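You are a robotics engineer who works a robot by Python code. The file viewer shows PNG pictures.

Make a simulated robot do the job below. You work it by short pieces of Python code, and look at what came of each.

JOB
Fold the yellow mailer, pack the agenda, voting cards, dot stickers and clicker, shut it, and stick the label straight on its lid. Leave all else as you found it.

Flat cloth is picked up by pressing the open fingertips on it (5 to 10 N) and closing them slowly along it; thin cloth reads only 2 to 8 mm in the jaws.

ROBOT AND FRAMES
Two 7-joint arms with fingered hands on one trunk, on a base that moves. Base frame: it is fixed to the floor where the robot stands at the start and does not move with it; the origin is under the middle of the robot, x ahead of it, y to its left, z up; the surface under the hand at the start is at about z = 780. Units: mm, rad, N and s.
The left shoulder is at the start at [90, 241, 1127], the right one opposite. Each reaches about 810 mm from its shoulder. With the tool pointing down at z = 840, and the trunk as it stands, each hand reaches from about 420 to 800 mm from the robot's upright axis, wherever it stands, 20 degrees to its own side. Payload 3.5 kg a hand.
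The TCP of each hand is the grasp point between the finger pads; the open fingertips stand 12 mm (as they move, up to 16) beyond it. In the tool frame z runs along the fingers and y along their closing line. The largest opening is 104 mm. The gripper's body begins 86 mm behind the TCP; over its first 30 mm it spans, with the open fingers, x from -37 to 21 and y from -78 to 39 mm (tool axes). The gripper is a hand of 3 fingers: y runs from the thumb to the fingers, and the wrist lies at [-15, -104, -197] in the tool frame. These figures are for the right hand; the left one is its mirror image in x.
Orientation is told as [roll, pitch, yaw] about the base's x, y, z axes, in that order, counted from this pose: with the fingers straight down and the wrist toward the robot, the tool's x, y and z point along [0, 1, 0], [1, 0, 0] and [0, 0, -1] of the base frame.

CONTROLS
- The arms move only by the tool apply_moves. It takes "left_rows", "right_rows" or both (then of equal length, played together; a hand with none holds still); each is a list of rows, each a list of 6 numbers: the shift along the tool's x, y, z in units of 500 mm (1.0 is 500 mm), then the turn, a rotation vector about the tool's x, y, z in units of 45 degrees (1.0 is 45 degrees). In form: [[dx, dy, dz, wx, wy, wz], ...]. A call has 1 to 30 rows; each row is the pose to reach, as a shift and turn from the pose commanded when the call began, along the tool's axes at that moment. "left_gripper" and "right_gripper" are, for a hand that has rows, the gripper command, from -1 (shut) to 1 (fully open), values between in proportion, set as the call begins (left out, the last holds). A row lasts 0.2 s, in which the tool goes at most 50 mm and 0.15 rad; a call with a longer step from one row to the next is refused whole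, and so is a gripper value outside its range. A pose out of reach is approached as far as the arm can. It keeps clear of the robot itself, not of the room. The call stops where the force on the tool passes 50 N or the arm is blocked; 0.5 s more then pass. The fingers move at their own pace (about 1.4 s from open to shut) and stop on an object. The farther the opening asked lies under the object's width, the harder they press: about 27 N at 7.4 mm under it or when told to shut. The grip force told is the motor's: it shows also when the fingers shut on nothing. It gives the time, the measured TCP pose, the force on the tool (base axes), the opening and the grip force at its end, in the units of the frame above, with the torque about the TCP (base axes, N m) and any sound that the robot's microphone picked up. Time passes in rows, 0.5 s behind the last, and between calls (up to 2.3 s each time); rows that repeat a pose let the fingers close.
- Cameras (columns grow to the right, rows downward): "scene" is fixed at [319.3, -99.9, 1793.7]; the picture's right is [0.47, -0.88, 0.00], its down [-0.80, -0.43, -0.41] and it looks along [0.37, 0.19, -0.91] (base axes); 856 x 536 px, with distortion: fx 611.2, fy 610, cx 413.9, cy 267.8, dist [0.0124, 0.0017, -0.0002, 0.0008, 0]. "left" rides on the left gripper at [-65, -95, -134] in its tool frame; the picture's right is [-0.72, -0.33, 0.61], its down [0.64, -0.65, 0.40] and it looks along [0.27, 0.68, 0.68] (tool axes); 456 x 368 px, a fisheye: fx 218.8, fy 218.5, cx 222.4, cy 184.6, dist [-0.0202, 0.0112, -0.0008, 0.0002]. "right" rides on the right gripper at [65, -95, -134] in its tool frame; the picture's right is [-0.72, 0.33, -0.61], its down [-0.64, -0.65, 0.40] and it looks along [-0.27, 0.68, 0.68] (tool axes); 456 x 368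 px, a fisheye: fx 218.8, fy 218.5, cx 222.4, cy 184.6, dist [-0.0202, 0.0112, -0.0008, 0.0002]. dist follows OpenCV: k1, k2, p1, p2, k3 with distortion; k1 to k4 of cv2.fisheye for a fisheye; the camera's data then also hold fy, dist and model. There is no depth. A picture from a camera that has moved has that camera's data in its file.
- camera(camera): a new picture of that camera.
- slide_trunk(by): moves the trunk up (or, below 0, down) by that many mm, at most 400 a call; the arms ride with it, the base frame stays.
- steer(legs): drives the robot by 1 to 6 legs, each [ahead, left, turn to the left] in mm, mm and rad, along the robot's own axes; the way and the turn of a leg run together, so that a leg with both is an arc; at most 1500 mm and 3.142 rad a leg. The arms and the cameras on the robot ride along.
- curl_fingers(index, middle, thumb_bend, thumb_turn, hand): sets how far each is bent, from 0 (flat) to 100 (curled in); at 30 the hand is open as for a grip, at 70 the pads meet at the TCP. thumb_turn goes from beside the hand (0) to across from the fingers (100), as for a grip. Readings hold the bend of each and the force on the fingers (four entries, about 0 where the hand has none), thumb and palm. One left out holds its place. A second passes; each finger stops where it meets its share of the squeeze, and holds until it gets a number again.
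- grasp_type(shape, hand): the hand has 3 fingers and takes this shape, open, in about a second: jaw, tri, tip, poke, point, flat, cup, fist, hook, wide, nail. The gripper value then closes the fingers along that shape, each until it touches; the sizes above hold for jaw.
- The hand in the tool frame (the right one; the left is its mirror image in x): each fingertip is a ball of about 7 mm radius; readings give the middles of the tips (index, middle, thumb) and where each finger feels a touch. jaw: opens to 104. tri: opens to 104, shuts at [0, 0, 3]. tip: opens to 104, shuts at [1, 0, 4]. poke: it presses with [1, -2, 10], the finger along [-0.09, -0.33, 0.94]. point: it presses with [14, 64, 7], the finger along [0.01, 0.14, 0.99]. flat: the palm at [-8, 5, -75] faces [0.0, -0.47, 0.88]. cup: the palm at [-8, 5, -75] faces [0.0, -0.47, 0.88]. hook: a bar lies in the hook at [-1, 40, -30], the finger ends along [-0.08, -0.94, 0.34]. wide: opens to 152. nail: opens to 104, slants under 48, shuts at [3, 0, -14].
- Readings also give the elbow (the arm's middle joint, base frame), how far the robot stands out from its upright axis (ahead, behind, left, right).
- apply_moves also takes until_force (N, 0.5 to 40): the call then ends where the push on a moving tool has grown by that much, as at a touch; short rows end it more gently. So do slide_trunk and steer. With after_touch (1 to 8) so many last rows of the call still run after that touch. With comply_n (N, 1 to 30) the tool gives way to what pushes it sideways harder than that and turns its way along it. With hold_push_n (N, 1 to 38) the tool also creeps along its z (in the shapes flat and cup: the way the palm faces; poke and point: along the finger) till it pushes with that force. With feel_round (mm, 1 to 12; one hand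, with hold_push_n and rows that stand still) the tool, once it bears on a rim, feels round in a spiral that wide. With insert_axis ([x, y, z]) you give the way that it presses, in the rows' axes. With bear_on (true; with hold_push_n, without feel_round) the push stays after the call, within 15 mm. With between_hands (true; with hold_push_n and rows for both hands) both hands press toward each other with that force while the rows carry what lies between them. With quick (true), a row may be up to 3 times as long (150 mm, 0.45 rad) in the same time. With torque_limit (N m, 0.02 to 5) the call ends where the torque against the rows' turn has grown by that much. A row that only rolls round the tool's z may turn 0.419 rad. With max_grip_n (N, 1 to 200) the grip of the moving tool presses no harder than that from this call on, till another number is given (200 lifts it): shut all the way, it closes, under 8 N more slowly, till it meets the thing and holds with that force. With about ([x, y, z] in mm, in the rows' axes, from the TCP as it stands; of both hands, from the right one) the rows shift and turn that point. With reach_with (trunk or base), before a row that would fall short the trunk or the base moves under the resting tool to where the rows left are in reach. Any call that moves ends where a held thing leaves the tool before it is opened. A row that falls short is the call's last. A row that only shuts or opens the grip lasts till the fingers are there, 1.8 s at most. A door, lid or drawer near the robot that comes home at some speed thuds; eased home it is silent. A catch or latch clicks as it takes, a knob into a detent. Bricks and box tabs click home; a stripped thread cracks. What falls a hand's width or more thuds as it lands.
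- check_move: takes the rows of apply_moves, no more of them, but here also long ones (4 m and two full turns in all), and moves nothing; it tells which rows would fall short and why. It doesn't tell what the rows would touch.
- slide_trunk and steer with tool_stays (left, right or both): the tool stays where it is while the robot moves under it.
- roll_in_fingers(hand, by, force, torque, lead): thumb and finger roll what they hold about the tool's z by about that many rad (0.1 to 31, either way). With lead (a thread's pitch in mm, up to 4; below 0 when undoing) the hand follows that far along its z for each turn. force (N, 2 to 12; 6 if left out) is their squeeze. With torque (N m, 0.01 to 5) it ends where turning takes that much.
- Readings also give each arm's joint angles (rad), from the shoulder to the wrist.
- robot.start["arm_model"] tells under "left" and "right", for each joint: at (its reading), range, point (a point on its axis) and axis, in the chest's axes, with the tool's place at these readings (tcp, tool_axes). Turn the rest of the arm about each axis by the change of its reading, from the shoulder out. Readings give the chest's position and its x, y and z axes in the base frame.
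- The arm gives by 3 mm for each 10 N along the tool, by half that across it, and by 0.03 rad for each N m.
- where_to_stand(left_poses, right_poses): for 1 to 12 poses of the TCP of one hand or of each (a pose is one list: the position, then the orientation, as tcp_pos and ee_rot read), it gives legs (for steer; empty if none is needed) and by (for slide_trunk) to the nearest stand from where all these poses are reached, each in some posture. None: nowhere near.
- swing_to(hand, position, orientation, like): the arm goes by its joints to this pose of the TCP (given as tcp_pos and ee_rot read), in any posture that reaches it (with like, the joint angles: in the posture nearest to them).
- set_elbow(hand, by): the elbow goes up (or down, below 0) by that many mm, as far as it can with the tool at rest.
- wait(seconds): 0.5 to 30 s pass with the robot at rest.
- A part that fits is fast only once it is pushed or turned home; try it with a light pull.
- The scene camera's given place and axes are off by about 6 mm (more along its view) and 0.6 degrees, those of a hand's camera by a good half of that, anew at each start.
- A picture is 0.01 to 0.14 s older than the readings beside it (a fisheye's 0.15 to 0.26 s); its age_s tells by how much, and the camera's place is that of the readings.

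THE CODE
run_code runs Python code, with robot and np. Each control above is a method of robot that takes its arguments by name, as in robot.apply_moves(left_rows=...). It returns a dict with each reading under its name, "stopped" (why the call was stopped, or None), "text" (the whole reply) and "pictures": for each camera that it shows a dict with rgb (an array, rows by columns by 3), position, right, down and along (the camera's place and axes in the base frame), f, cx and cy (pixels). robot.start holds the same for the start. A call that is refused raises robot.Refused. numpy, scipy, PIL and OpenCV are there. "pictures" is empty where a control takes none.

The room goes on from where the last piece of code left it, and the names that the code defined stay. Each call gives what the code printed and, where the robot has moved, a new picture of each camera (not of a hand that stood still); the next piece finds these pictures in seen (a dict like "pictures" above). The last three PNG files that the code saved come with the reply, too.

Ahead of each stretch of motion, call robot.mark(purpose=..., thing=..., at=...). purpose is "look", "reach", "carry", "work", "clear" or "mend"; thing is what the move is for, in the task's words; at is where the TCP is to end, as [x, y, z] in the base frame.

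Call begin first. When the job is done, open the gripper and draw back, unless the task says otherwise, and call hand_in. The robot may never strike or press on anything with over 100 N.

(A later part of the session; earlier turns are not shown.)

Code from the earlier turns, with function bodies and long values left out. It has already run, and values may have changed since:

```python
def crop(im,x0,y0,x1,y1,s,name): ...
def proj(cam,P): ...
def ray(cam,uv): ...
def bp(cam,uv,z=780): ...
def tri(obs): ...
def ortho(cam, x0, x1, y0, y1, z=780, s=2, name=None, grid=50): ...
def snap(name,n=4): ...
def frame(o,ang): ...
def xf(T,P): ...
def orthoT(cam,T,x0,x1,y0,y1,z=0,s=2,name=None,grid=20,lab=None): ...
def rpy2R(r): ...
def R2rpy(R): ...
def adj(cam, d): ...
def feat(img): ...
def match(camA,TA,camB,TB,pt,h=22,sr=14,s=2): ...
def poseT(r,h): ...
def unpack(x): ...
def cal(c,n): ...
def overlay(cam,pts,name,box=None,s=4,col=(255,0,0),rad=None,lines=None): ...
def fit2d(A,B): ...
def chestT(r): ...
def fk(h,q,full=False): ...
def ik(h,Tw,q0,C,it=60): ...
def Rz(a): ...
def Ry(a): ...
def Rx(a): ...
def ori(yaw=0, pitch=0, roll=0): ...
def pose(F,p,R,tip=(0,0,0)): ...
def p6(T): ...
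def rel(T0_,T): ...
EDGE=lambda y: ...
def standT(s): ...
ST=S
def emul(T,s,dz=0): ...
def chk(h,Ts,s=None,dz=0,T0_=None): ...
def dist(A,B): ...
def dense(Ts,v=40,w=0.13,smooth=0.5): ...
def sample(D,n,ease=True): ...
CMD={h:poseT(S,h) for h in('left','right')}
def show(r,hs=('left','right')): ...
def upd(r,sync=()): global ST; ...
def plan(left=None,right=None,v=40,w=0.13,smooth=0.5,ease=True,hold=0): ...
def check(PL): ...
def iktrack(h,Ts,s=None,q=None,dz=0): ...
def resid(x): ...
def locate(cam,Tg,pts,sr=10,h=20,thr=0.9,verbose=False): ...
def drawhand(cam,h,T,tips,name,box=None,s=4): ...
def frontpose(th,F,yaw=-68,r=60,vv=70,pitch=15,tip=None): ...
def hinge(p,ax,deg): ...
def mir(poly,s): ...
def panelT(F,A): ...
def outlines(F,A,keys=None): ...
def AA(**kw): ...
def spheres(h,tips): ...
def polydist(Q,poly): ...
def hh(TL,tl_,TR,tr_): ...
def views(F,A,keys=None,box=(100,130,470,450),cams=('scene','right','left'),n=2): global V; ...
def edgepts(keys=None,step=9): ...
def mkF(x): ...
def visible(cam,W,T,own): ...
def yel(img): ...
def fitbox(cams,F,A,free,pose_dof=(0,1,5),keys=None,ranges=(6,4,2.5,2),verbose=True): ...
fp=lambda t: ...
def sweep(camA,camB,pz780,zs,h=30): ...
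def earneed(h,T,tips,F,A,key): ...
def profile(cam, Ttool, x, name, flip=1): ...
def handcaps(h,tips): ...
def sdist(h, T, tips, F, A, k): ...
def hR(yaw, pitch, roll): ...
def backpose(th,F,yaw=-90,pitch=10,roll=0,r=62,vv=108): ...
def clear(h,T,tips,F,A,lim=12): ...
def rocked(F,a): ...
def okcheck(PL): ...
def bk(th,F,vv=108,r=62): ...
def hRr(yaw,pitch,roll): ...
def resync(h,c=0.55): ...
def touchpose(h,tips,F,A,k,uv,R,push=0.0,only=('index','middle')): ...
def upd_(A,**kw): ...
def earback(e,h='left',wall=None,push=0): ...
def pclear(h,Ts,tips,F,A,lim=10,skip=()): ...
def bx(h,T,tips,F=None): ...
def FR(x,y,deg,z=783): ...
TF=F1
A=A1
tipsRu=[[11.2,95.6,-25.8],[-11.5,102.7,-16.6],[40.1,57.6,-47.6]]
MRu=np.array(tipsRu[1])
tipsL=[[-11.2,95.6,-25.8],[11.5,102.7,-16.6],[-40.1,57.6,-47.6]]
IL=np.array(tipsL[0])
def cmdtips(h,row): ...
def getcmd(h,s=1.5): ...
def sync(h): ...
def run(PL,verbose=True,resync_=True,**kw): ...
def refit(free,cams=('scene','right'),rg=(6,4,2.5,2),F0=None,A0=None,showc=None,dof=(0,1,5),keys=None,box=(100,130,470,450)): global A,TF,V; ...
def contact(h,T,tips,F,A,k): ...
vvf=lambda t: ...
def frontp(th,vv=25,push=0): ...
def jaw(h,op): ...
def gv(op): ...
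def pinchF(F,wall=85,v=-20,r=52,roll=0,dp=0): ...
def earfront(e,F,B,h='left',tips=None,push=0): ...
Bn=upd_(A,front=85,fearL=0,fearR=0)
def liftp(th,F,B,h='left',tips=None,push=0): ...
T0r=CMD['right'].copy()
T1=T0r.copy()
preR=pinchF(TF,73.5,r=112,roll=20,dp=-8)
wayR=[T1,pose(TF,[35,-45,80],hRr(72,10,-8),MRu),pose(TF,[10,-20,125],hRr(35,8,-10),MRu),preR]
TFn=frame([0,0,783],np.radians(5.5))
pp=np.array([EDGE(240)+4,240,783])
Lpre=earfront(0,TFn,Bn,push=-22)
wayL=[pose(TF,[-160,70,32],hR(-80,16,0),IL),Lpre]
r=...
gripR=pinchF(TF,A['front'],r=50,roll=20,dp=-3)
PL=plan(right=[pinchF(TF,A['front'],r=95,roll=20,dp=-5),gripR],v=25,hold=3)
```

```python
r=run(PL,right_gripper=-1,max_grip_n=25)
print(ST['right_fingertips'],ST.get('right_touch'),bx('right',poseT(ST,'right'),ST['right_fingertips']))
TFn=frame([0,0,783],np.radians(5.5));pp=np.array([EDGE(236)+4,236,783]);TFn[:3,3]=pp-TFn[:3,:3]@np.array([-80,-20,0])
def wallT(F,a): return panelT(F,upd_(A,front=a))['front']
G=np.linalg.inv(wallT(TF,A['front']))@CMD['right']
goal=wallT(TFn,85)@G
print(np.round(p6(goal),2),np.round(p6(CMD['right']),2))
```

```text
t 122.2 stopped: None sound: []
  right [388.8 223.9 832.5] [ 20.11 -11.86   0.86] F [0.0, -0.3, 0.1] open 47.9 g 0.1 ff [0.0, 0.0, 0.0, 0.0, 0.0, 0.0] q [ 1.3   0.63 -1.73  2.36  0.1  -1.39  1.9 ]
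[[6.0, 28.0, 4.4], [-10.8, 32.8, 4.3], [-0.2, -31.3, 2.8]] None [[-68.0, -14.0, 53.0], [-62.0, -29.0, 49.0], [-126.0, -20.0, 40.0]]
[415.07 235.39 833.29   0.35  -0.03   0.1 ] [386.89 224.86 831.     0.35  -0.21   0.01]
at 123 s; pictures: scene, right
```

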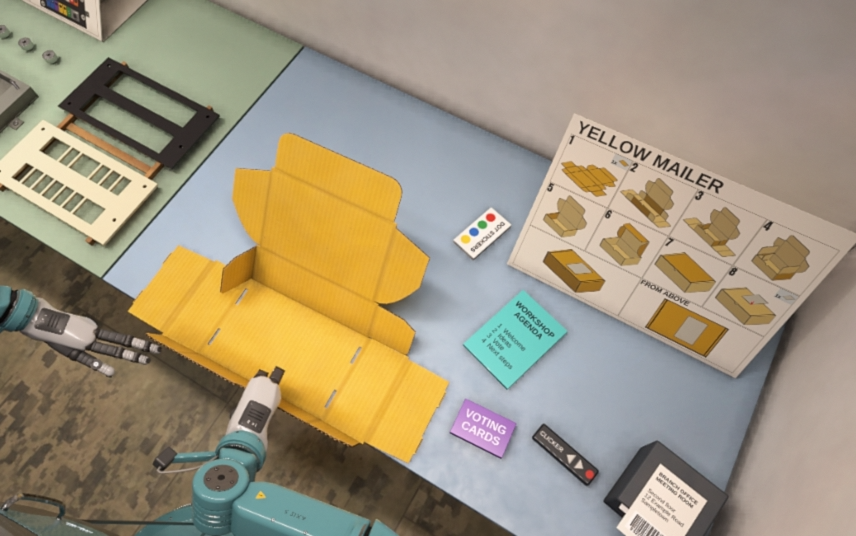

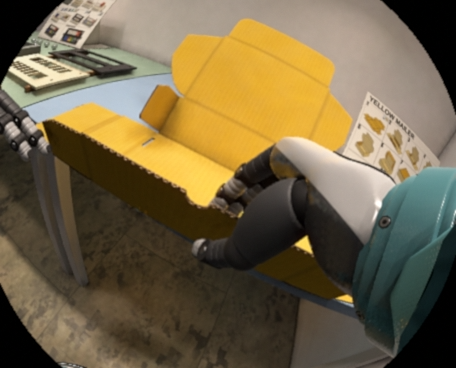

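```python
r=run({'right':[CMD['right']]},right_gripper=-1)
print(ST['right_fingertips'],ST.get('right_touch'),bx('right',poseT(ST,'right'),ST['right_fingertips']))
print(r['text'][:300])
```

```text
t 124.5 stopped: None sound: []
  right [389.1 223.9 832.6] [ 20.11 -11.92   0.74] F [-0.6, -0.4, 0.1] open 0.0 g 25.2 ff [18.0, 5.3, 0.1, 0.0, 23.1, 0.1] q [ 1.3   0.63 -1.73  2.36  0.09 -1.39  1.9 ]
[[6.5, 3.3, 4.2], [-10.6, 3.9, 3.1], [0.2, -9.0, 2.3]] [[5.6, -0.9, 4.5], [-10.0, -0.6, 3.4], [0.2, -4.1, 2.2]] [[-92.0, -13.0, 49.0], [-90.0, -30.0, 44.0], [-104.0, -20.0, 46.0]]
t: 124.5
left_tcp_pos: [322.1, 512.1, 787.2]
left_ee_rot: [-0.065, -0.07, -1.174]
left_contact_force: [0.3, -0.4, -0.3]
left_mean force: [-0.05, 0.2, 0.35]
left_ft_torque: [-0.01, 0.0, 0.01]
left_opening: 95.9
left_grasp_force: 0.1
left_shape: flat
left_bend: [1.0, 0.0, 70.0, 0.0]
left_finger forces
at 124 s; pictures: scene, right
```

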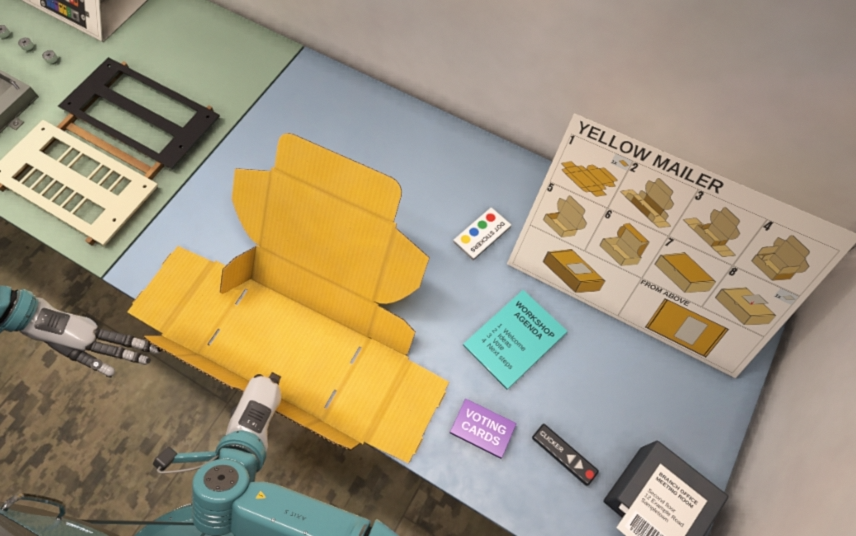

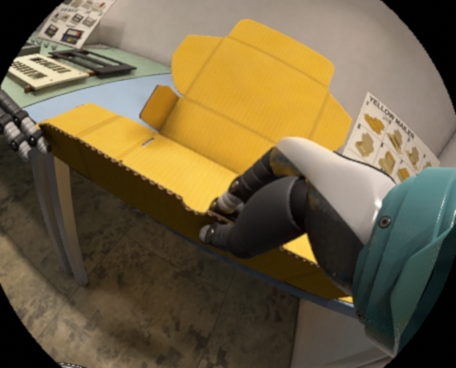

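```python
refit(['front','back','bearL'],cams=('scene','right'),rg=(4,2.5,2),showc=())
G=np.linalg.inv(wallT(TF,A['front']))@CMD['right']
goal=wallT(TFn,85)@G;goal2=goal.copy();goal2[2,3]-=5
robot.mark(purpose='work',thing='front wall of the yellow mailer (hold it upright)',at=[float(x) for x in goal2[:3,3]])
PL=plan(right=[goal],v=12,w=0.06);PL['right']+= [goal2]
if okcheck(PL):
    r=run(PL)
    refit(['front','back','bearL'],cams=('scene','right'),F0=TFn,A0=upd_(A,front=85),rg=(8,6,4,2.5,2))
    print(ST['right_ft_torque'])
```

```text
fit [483.3 245.9 783.    0.    0.    0.9] {'front': (np.float64(70.4), 0.2), 'back': (np.float64(56.3), 0.1), 'bearL': (np.float64(79.5), 0.5)} n [361, 297] med 0.64
right 7 every row is in reach
t 126.4 stopped: None sound: []
  right [423.  237.1 832.7] [20.17  2.46  5.33] F [-0.6, -1.0, 7.6] open 0.0 g 24.9 ff [18.5, 6.3, 0.1, 0.0, 25.5, 0.1] q [ 1.45  0.59 -1.64  2.13  0.61 -1.15  1.7 ]
fit [499.9 262.8 783.    0.    0.    4.5] {'front': (np.float64(86.7), 0.2), 'back': (np.float64(56.4), 0.1), 'bearL': (np.float64(79.0), 0.5)} n [385, 288] med 1.04
[0.03, -0.01, -0.05]
at 126 s; pictures: scene, right, s.png, r.png
```

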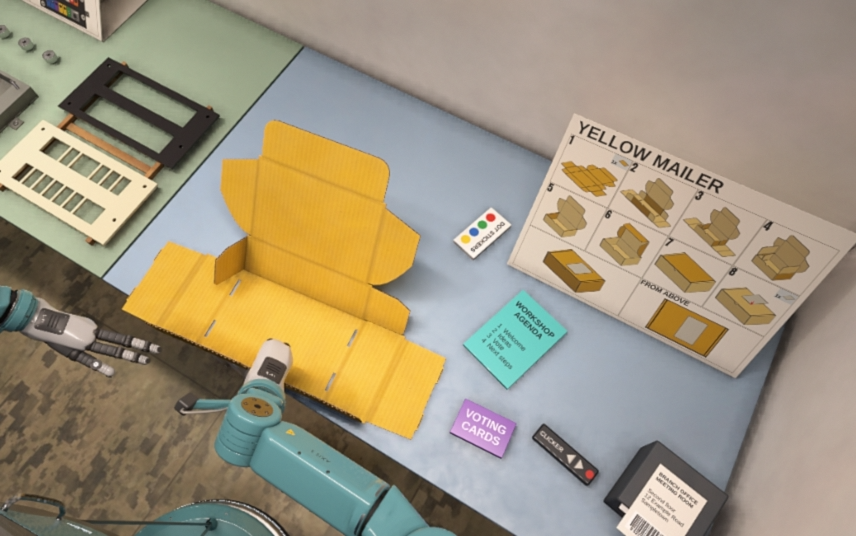

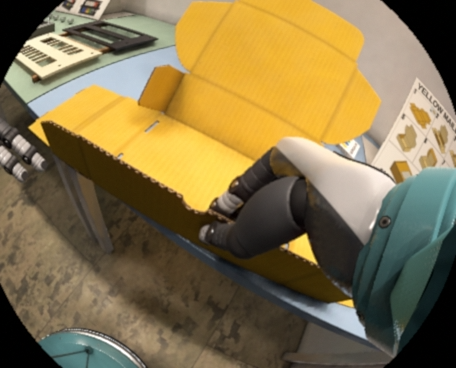

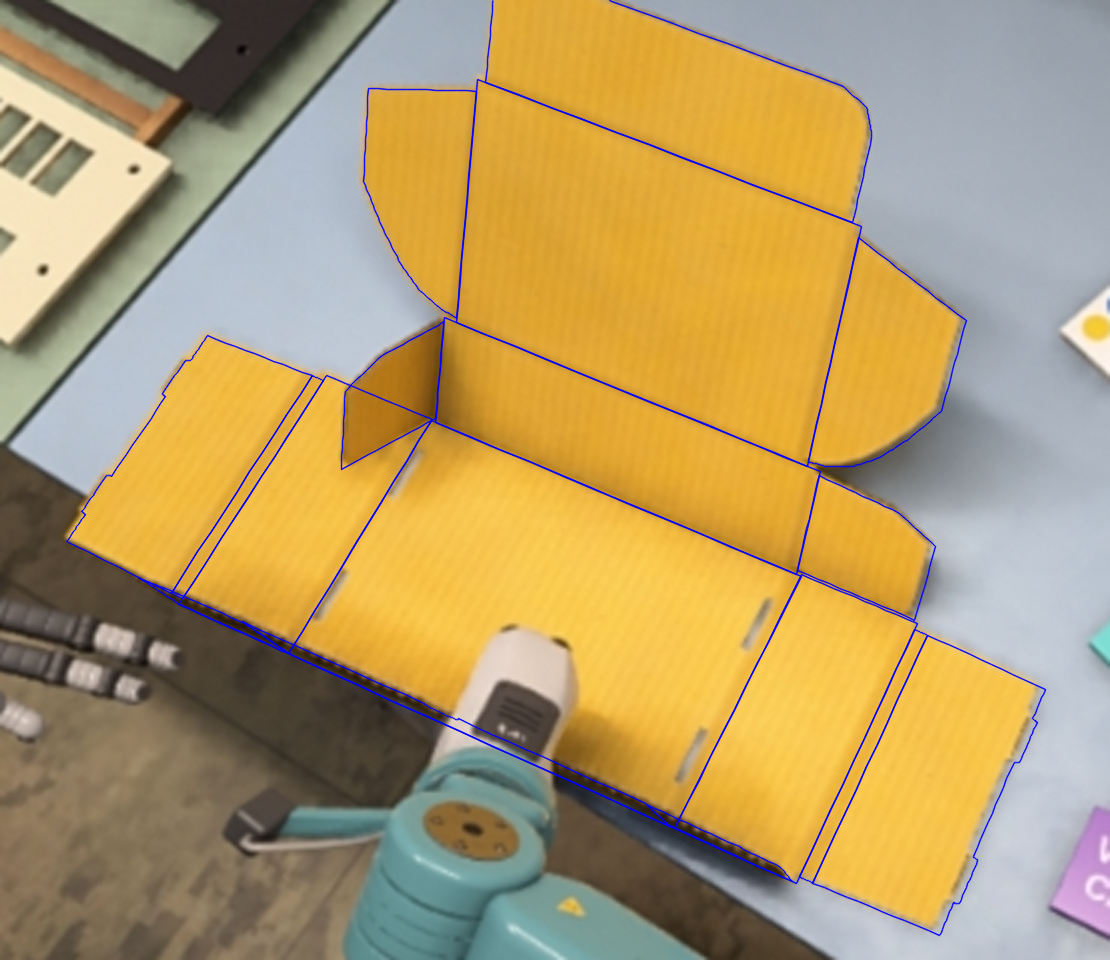

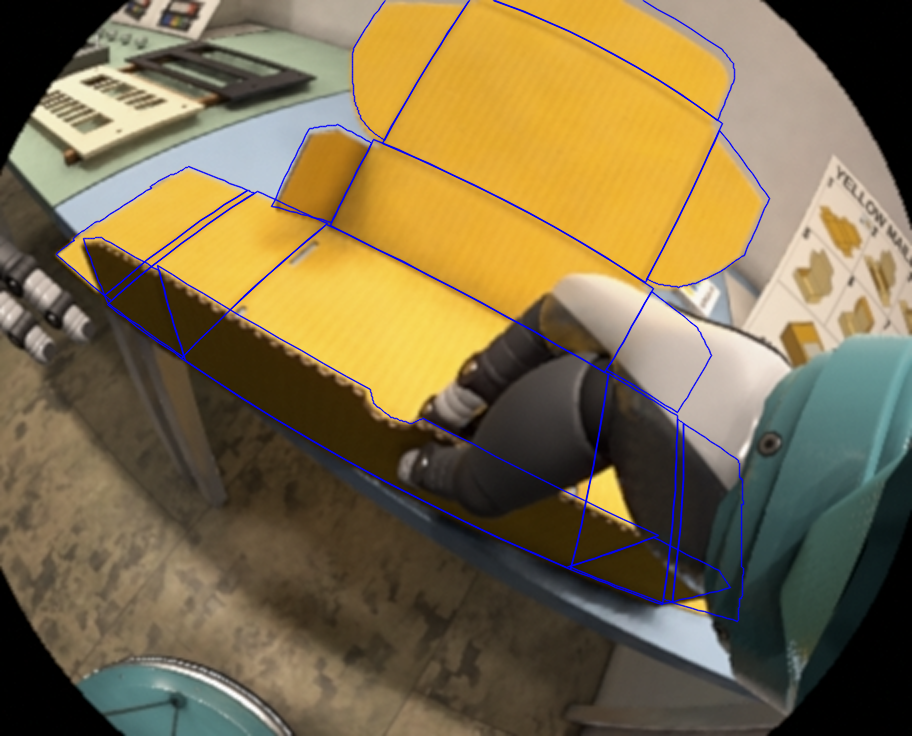

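```python
sync('left');sync('right')
Rdown=CMD['right'].copy();Rdown[2,3]-=4
es=list(range(0,161,16))
arc=[earfront(e,TF,A,push=np.interp(e,[0,30,160],[-3,1,2])) for e in es]
PL=plan(left=arc,v=22,smooth=0.25)
PL['right']=[Rdown]*len(PL['left'])
print(pclear('left',PL['left'],tipsL,TF,A,10,skip=('fearL',)))
robot.mark(purpose='work',thing='front-left ear of the yellow mailer',at=[float(x) for x in arc[-1][:3,3]])
if okcheck(PL):
    r=run(PL)
    refit(['front','back','bearL','fearL'],cams=('scene','right'),A0=upd_(A,fearL=157),rg=(6,4,2.5,2))
```

```text
{'front-thumb': (5.0, 1.0)}
left 10 every row is in reach
right 10 every row is in reach
!! off by right [8.04 0.01]
t 128.9 stopped: None sound: []
  left [432.7 438.9 835.4] [-11.06  14.9  -84.97] F [0.6, 0.8, -0.3] open 95.9 g 0.0 ff [0.8, 0.0, 0.0, 0.0, 0.1, 0.0] q [ 0.93  0.56 -0.61  1.71  1.29 -1.8  -0.58]
  right [422.8 237.3 832.2] [20.17  2.29  5.5 ] F [-1.3, -1.9, 15.0] open 0.0 g 24.7 ff [19.7, 5.7, 0.0, 0.1, 26.1, 0.0] q [ 1.45  0.59 -1.64  2.13  0.61 -1.15  1.69]
fit [500.5 263.6 783.    0.    0.    4.5] {'front': (np.float64(86.1), 0.2), 'back': (np.float64(56.5), 0.1), 'bearL': (np.float64(79.4), 0.5), 'fearL': (np.float64(158.9), 0.4)} n [375, 277] med 0.56
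at 129 s; pictures: scene, left, s.png, r.png
```

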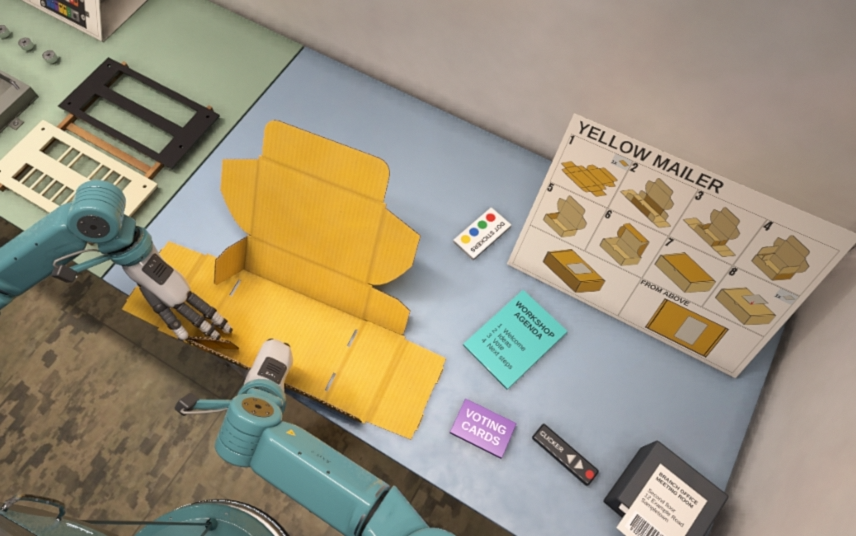

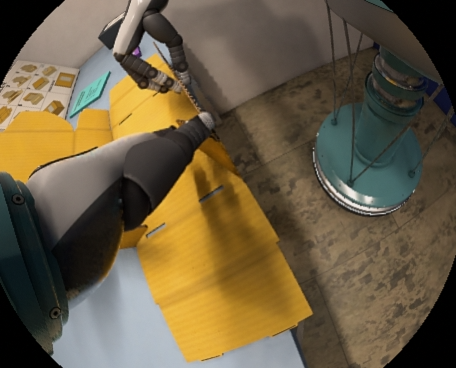

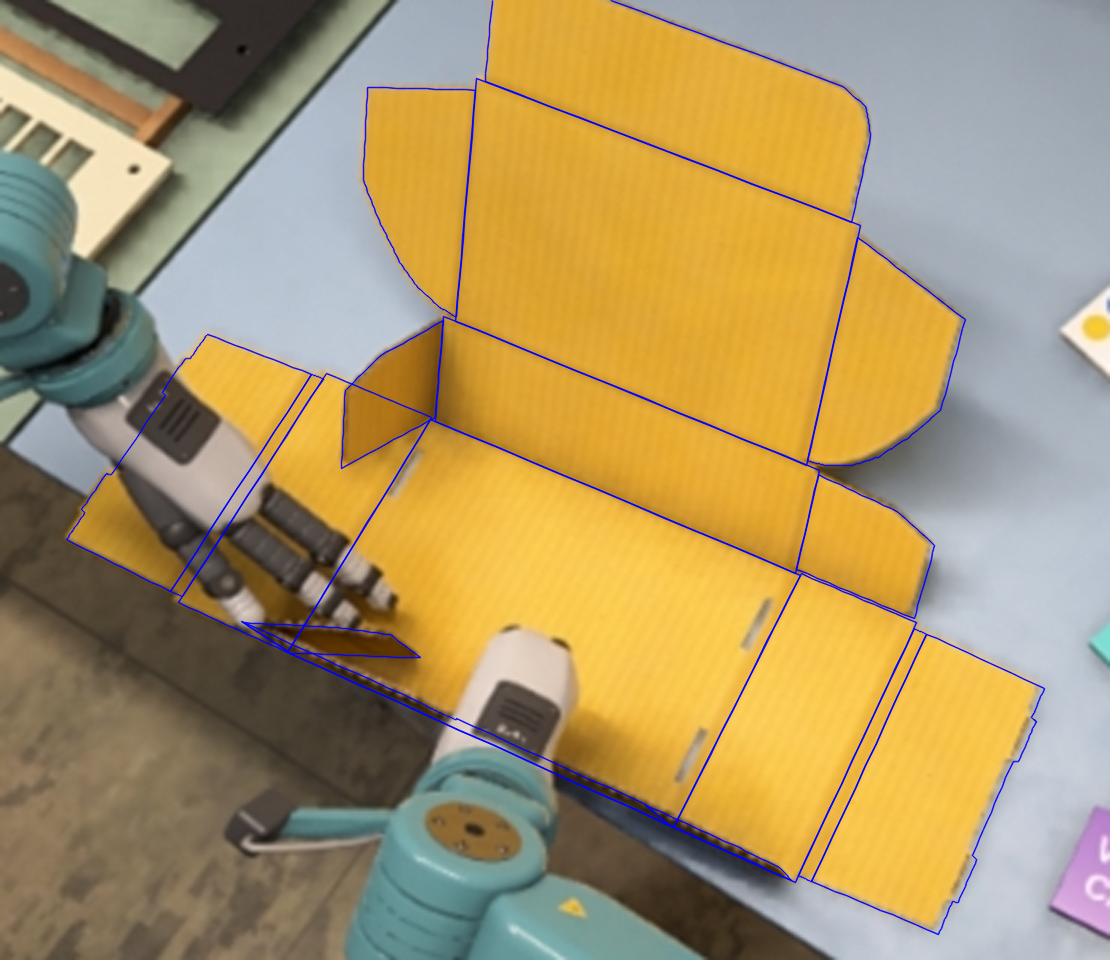

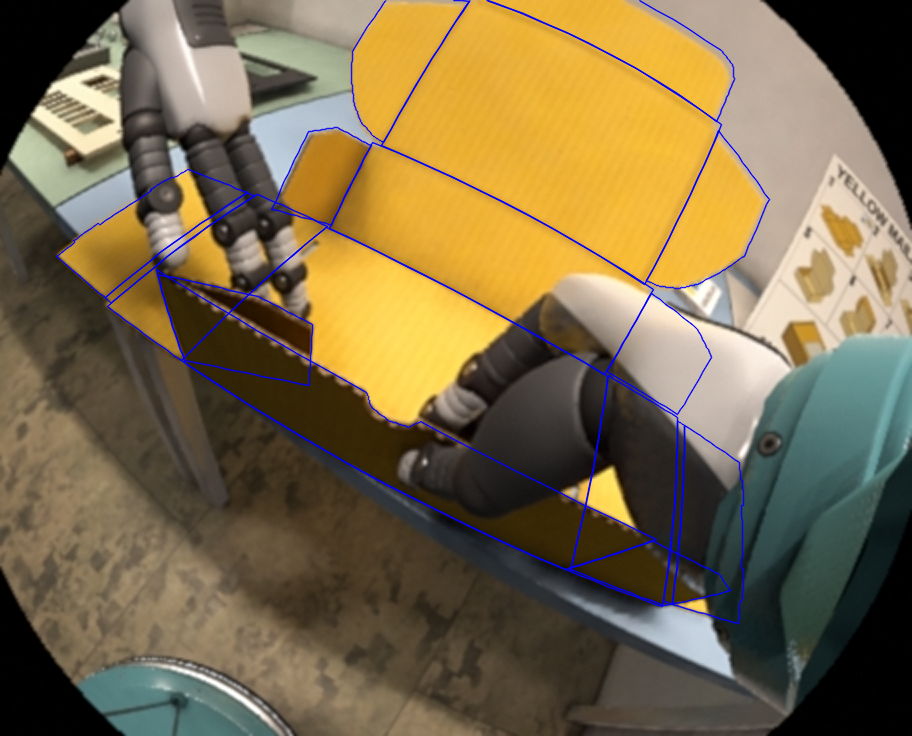

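```python
rel_=[earfront(167,TF,A,push=3)]+[earfront(e,TF,A) for e in (150,130,110,90,72)]
B=upd_(A,fearL=84)
L0=liftp(-5,TF,B)
via=[pose(TF,[-70,200,42],hR(-80,12,0),IL),pose(TF,[-122,245,18],hR(-80,22,10),IL),pose(TF,[-122,258,-28],hR(-80,26,14),IL),L0]
PLa=plan(left=rel_,v=20,smooth=0.15,ease=False)
c0=CMD['left'].copy();CMD['left']=rel_[-1];PLb=plan(left=via,v=38,smooth=0.3);CMD['left']=c0
print(pclear('left',[rel_[-1]]+PLb['left'],tipsL,TF,B,16))
PL={'left':[rel_[0]]+PLa['left'][1:]+PLb['left']}
print(len(PL['left']),max(dist(a,b)[0] for a,b in zip(PL['left'][:-1],PL['left'][1:])),max(dist(a,b)[1] for a,b in zip(PL['left'][:-1],PL['left'][1:])))
print(bx('left',L0,tipsL),clear('left',liftp(0,TF,B),tipsL,TF,B,16))
okcheck(PL)
```

```text
{'inL-middle': (13.0, 0.57), 'inL-middle1': (11.0, 1.0), 'table-middle': (7.0, 1.0)}
13 32.545671021661995 0.11901005431696828
[[-86.0, 257.0, -37.0], [-62.0, 249.0, -37.0], [-120.0, 297.0, -41.0]] ['inL-middle 1', 'table-middle 4']
left 13 every row is in reach
at 129 s; pictures: scene
```

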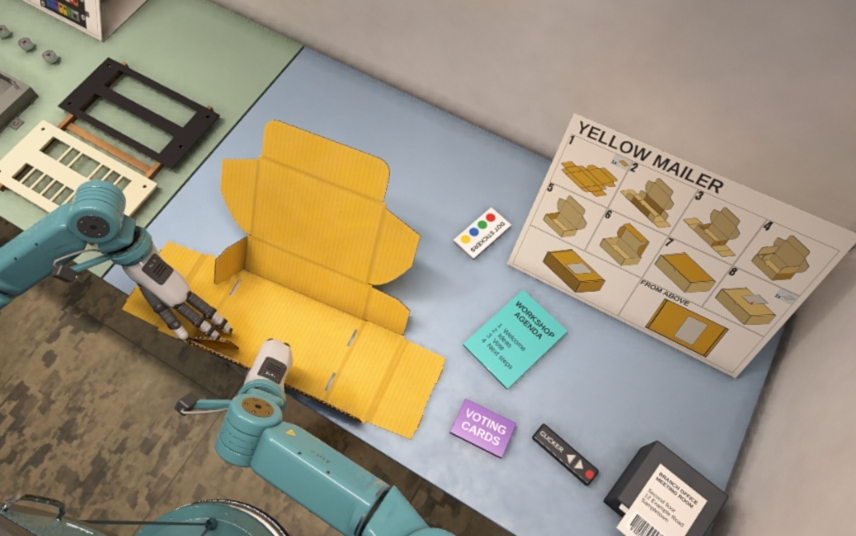

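```python
def liftp(th,F,B,h='left',tips=None,push=0,du=0):
    s=1 if h=='left' else -1;n='L' if s>0 else 'R';B=dict(B);B['out'+n]=th
    yaw=np.interp(th,[0,30,90],[-84,-84,-88]);pitch=np.interp(th,[0,30,90],[26,24,14]);roll=np.interp(th,[0,30,90],[14,8,0])
    return touchpose(h,tips or tipsL,F,B,'in'+n,(np.interp(th,[0,12,45,90],[-76,-75,-55,-45])+du,s*np.interp(th,[0,45,90],[260,254,256])),hR(yaw*s,pitch,roll*s),push)
L0=liftp(-4,TF,B,du=-2)
print(clear('left',liftp(0,TF,B),tipsL,TF,B,20),contact('left',liftp(0,TF,B),tipsL,TF,B,'inL'),clear('left',liftp(8,TF,B),tipsL,TF,upd_(B,outL=8),20))
via[-1]=L0
CMD['left']=rel_[-1];PLb=plan(left=via,v=38,smooth=0.3);CMD['left']=c0
pc=pclear('left',[rel_[-1]]+PLb['left'],tipsL,TF,B,16);print(pc)
PL={'left':[rel_[0]]+PLa['left'][1:]+PLb['left']}
robot.mark(purpose='reach',thing='left side wall of the yellow mailer',at=[float(x) for x in L0[:3,3]])
if okcheck(PL) and min(v[0] for v in pc.values())>4:
    r=run(PL)
    refit(['front','back','bearL','fearL'],cams=('scene','right'),A0=B,rg=(6,4,2.5,2))
    print(bx('left',poseT(ST,'left'),ST['left_fingertips']))
```

```text
['inL-middle 1', 'table-middle 7'] ('middle', [-69.0, 285.0, -8.0], 0.9) ['inL-middle 1', 'table-middle 6']
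{'inL-middle': (11.0, 1.0), 'table-middle': (9.0, 1.0)}
left 13 every row is in reach
t 132.0 stopped: None sound: []
  left [408.  596.6 689.7] [ 14.73 -24.75 -89.73] F [0.1, 0.9, 0.0] open 95.9 g 0.0 ff [0.0, 0.0, 0.0, 0.1, 0.0, 0.0] q [ 0.26  0.73 -0.02  1.2   1.88 -1.43 -2.02]
fit [500.  263.6 783.    0.    0.    4.5] {'front': (np.float64(86.0), 0.2), 'back': (np.float64(56.3), 0.1), 'bearL': (np.float64(79.8), 0.5), 'fearL': (np.float64(83.1), 0.5)} n [385, 326] med 0.66
[[-89.0, 263.0, -34.0], [-67.0, 252.0, -28.0], [-119.0, 306.0, -37.0]]
at 132 s; pictures: scene, left, s.png, r.png
```

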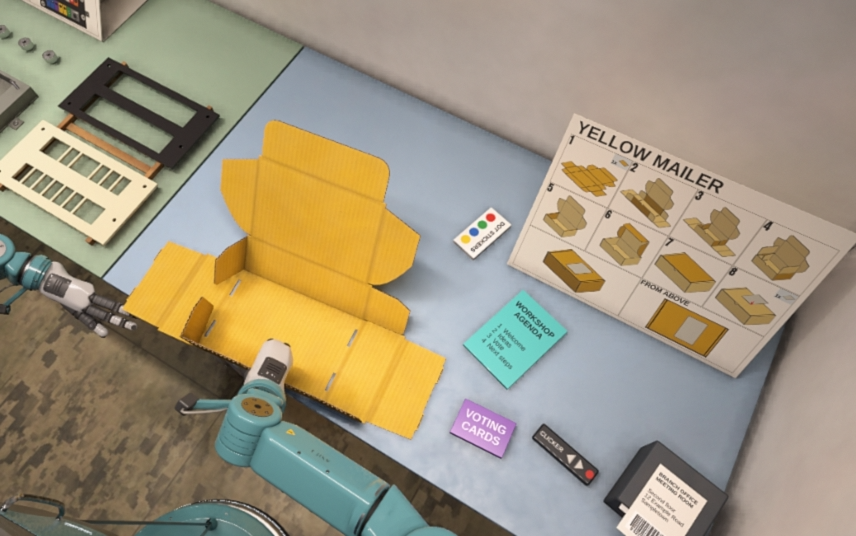

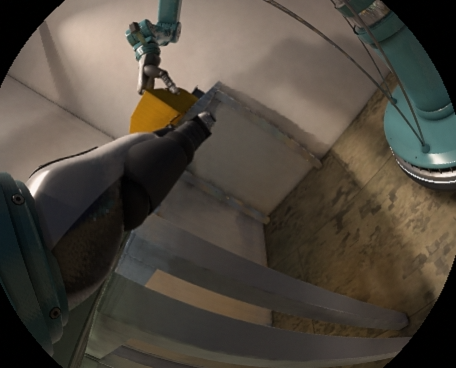

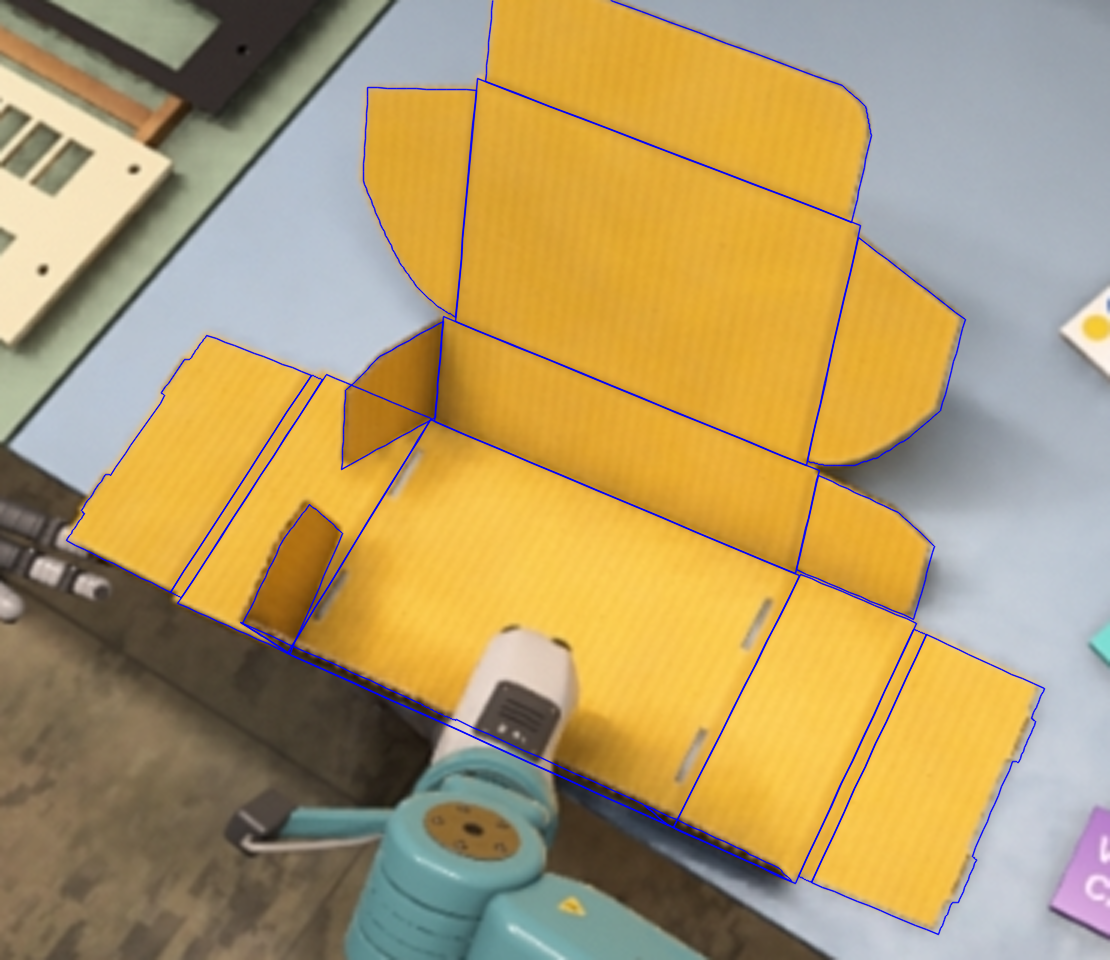

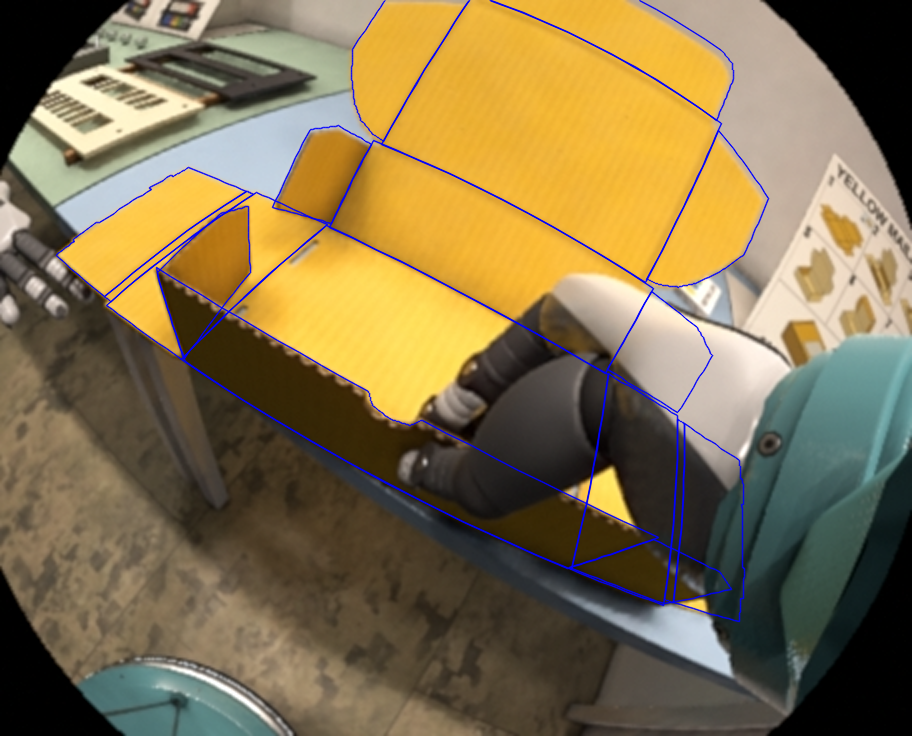

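```python
tipsL=[list(map(float,t)) for t in ST['left_fingertips']];print(tipsL);IL=np.array(tipsL[0]);ML=np.array(tipsL[1])
ths=[0,6,14,24,35,48,62,76,88,95]
arc=[liftp(t,TF,A) for t in ths]
for t,T in zip(ths,arc): print(t,contact('left',T,tipsL,TF,upd_(A,outL=t),'inL'),clear('left',T,tipsL,TF,upd_(A,outL=t),10))
PL=plan(left=arc,v=24,smooth=0.25);n=len(PL['left'])
def erect(da): return TF@hinge((-80,0,-1.5),(0,1,0),da)@np.linalg.inv(TF)@CMD['right']
PL['right']=[erect(np.interp(i,[n-5,n-1],[0,4.5])) for i in range(n)]
robot.mark(purpose='work',thing='left side wall of the yellow mailer (raise it)',at=[float(x) for x in arc[-1][:3,3]])
if okcheck(PL):
    r=run(PL)
    refit(['front','back','bearL','fearL','outL','topL','inL'],cams=('scene','right'),A0=upd_(A,front=90,outL=88,topL=7,inL=7,fearL=90,bearL=90),rg=(8,6,4,2.5,2))
    print(bx('left',poseT(ST,'left'),ST['left_fingertips']))
```

```text
[[-11.6, 95.5, -25.6], [10.7, 106.1, -20.5], [-40.1, 57.6, -47.6]]
0 ('middle', [-69.0, 285.0, -8.0], 0.9) ['inL-middle 1', 'table-middle 8']
6 ('middle', [-67.0, 279.0, -10.0], 1.2) ['inL-middle 1', 'table-middle 7']
14 ('middle', [-66.0, 280.0, -10.0], 1.2) ['inL-middle 1']
24 ('middle', [-56.0, 253.0, -10.0], 1.2) ['inL-middle 1']
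35 ('middle', [-50.0, 252.0, -10.0], 1.2) ['inL-middle 1']
48 ('middle', [-43.0, 251.0, -10.0], 1.2) ['inL-middle 1']
62 ('middle', [-40.0, 252.0, -10.0], 1.2) ['inL-middle 1']
76 ('middle', [-37.0, 253.0, -10.0], 1.2) ['inL-middle 1']
88 ('middle', [-34.0, 255.0, -10.0], 1.2) ['inL-middle 1']
95 ('middle', [-34.0, 255.0, -10.0], 1.2) ['inL-middle 1']
left 12 every row is in reach
right 12 every row is in reach
!! off by right [8.51 0.01]
t 134.9 stopped: None sound: []
  left [434.7 479.9 868.3] [  0.17 -14.04 -83.31] F [-0.2, 1.5, 0.4] open 95.9 g 0.0 ff [0.1, 1.1, 0.0, 0.0, 0.0, 0.0] q [ 0.6   0.84 -0.26  1.83  1.69 -1.41 -0.93]
  right [426.8 238.8 832.4] [20.34  6.82  5.21] F [-0.1, -1.3, 14.9] open 0.0 g 25.5 ff [21.7, 4.2, 0.1, 0.1, 26.5, 0.1] q [ 1.49  0.58 -1.64  2.06  0.74 -1.12  1.65]
fit [499.7 264.4 783.    0.    0.    4.6] {'front': (np.float64(90.3), 0.2), 'back': (np.float64(56.2), 0.1), 'bearL': (np.float64(92.8), 0.3), 'fearL': (np.float64(92.4), 0.7), 'outL': (np.float64(96.5), 0.3), 'topL': (np.float64(-69.4), 4.1), 'inL': (np.float64(74.6), 4.0)} n [445, 320] med 0.83
[[-56.0, 133.0, 133.0], [-33.0, 123.0, 131.0], [-86.0, 174.0, 145.0]]
at 135 s; pictures: scene, right, left, s.png, r.png
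```

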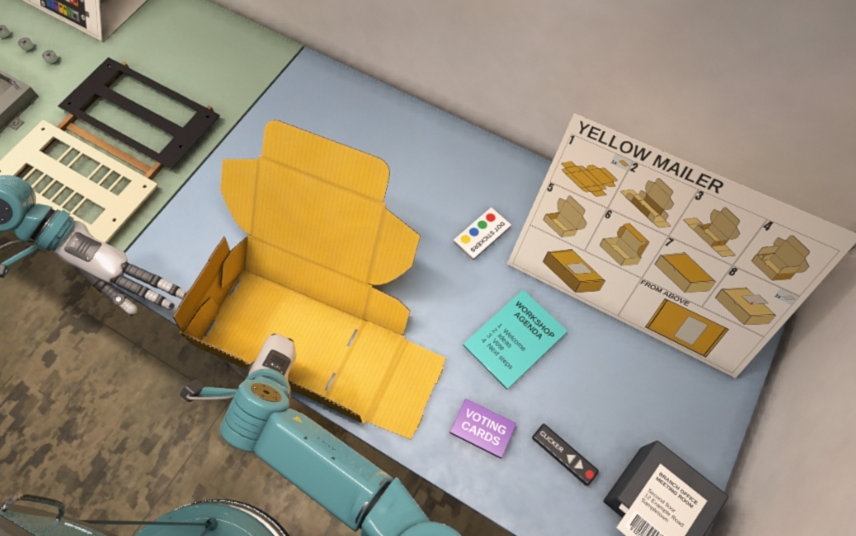

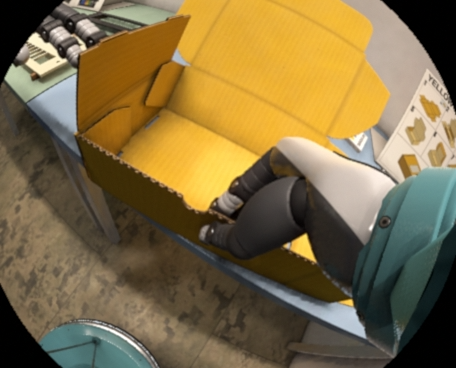

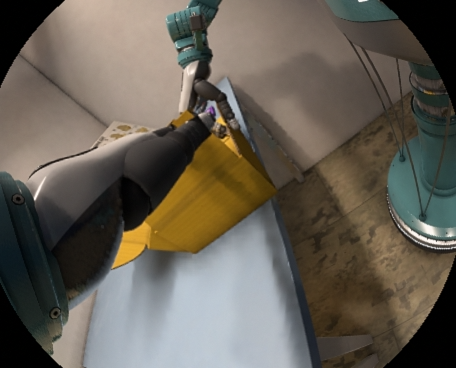

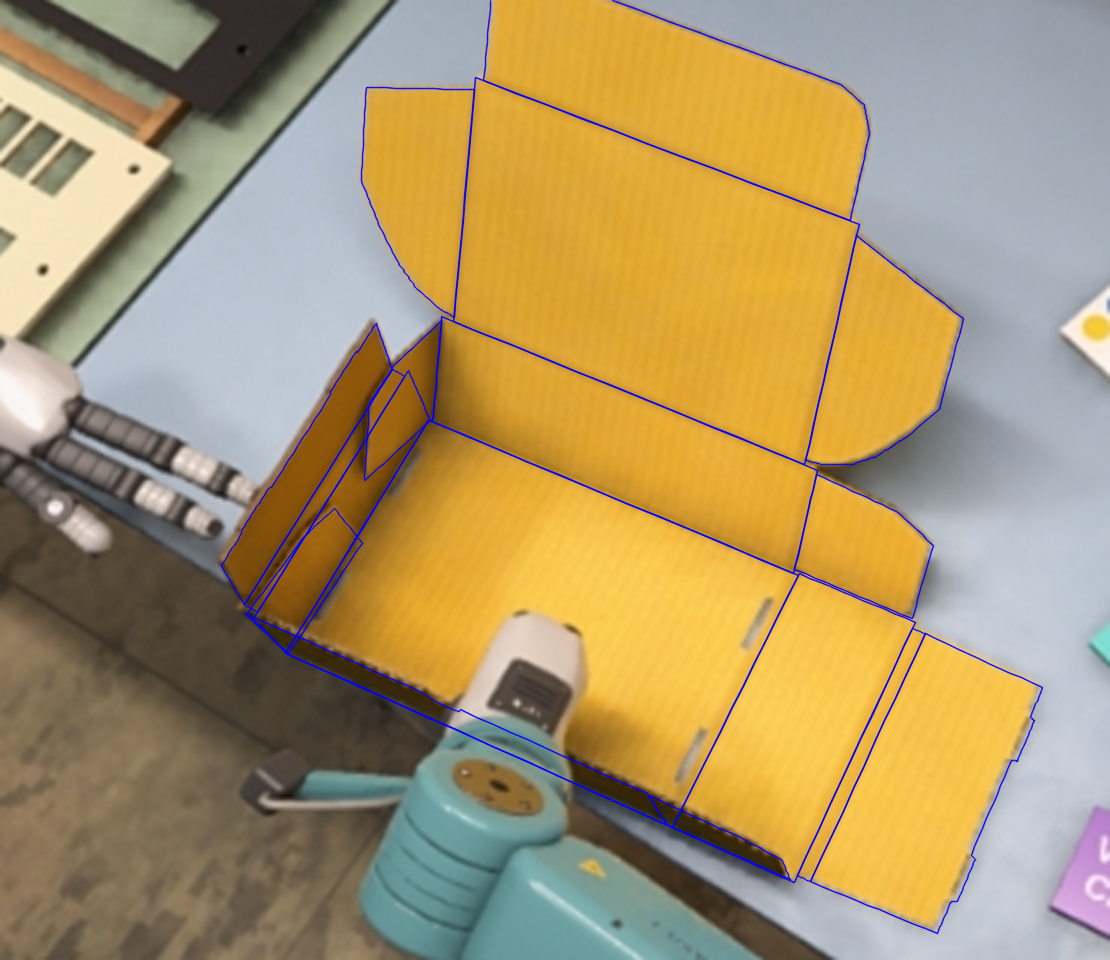

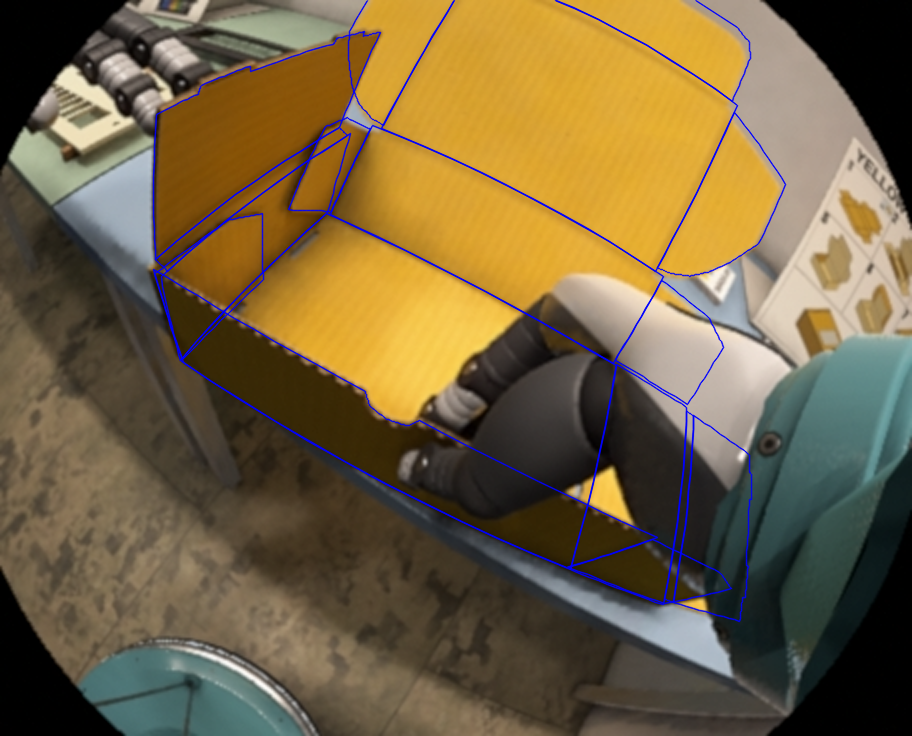

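```python
A.update(outL=90,topL=5,inL=5)
Tl=poseT(ST,'left');print(bx('left',Tl,jaw('left',104)),clear('left',Tl,jaw('left',104),TF,upd_(A,outL=70,topL=0,inL=0),15))
robot.mark(purpose='work',thing='left inner wall of the yellow mailer (roll it over the ears)',at=[float(x) for x in xf(TF,[0,100,60])])
r=upd(robot.grasp_type(shape='jaw',hand='left'));show(r);sync('left')
print(ST['left_fingertips'])
refit(['front','back','bearL','fearL','outL'],cams=('scene','right'),A0=upd_(A,outL=72,topL=1,inL=1,fearL=86,bearL=85),rg=(8,6,4,2.5,2))
```

```text
[[-51.0, 162.0, 96.0], [-34.0, 162.0, 96.0], [-50.0, 278.0, 68.0]] ['topL-index 13', 'inL-middle1 -8']
t 135.8 stopped: None sound: []
  left [435.2 479.8 868.5] [  0.11 -14.09 -83.42] F [0.2, 0.2, 0.5] open 97.6 g 0.0 ff [0.0, 0.5, 0.0, 0.1, 0.1, 0.0] q [ 0.61  0.84 -0.26  1.83  1.69 -1.41 -0.93]
  right [426.8 238.8 832.4] [20.34  6.82  5.21] F [0.1, -2.3, 15.1] open 0.0 g 25.3 ff [21.7, 4.1, 0.0, 0.0, 26.5, 0.0] q [ 1.49  0.57 -1.64  2.06  0.74 -1.12  1.65]
[[-5.3, 64.5, 1.0], [11.0, 62.4, 2.7], [-8.1, -50.9, 3.8]]
fit [500.  264.1 783.    0.    0.    4.5] {'front': (np.float64(90.6), 0.2), 'back': (np.float64(56.3), 0.1), 'bearL': (np.float64(82.7), 0.4), 'fearL': (np.float64(89.9), 0.6), 'outL': (np.float64(77.0), 0.2)} n [405, 316] med 0.81
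at 138 s; pictures: scene, s.png, r.png
```

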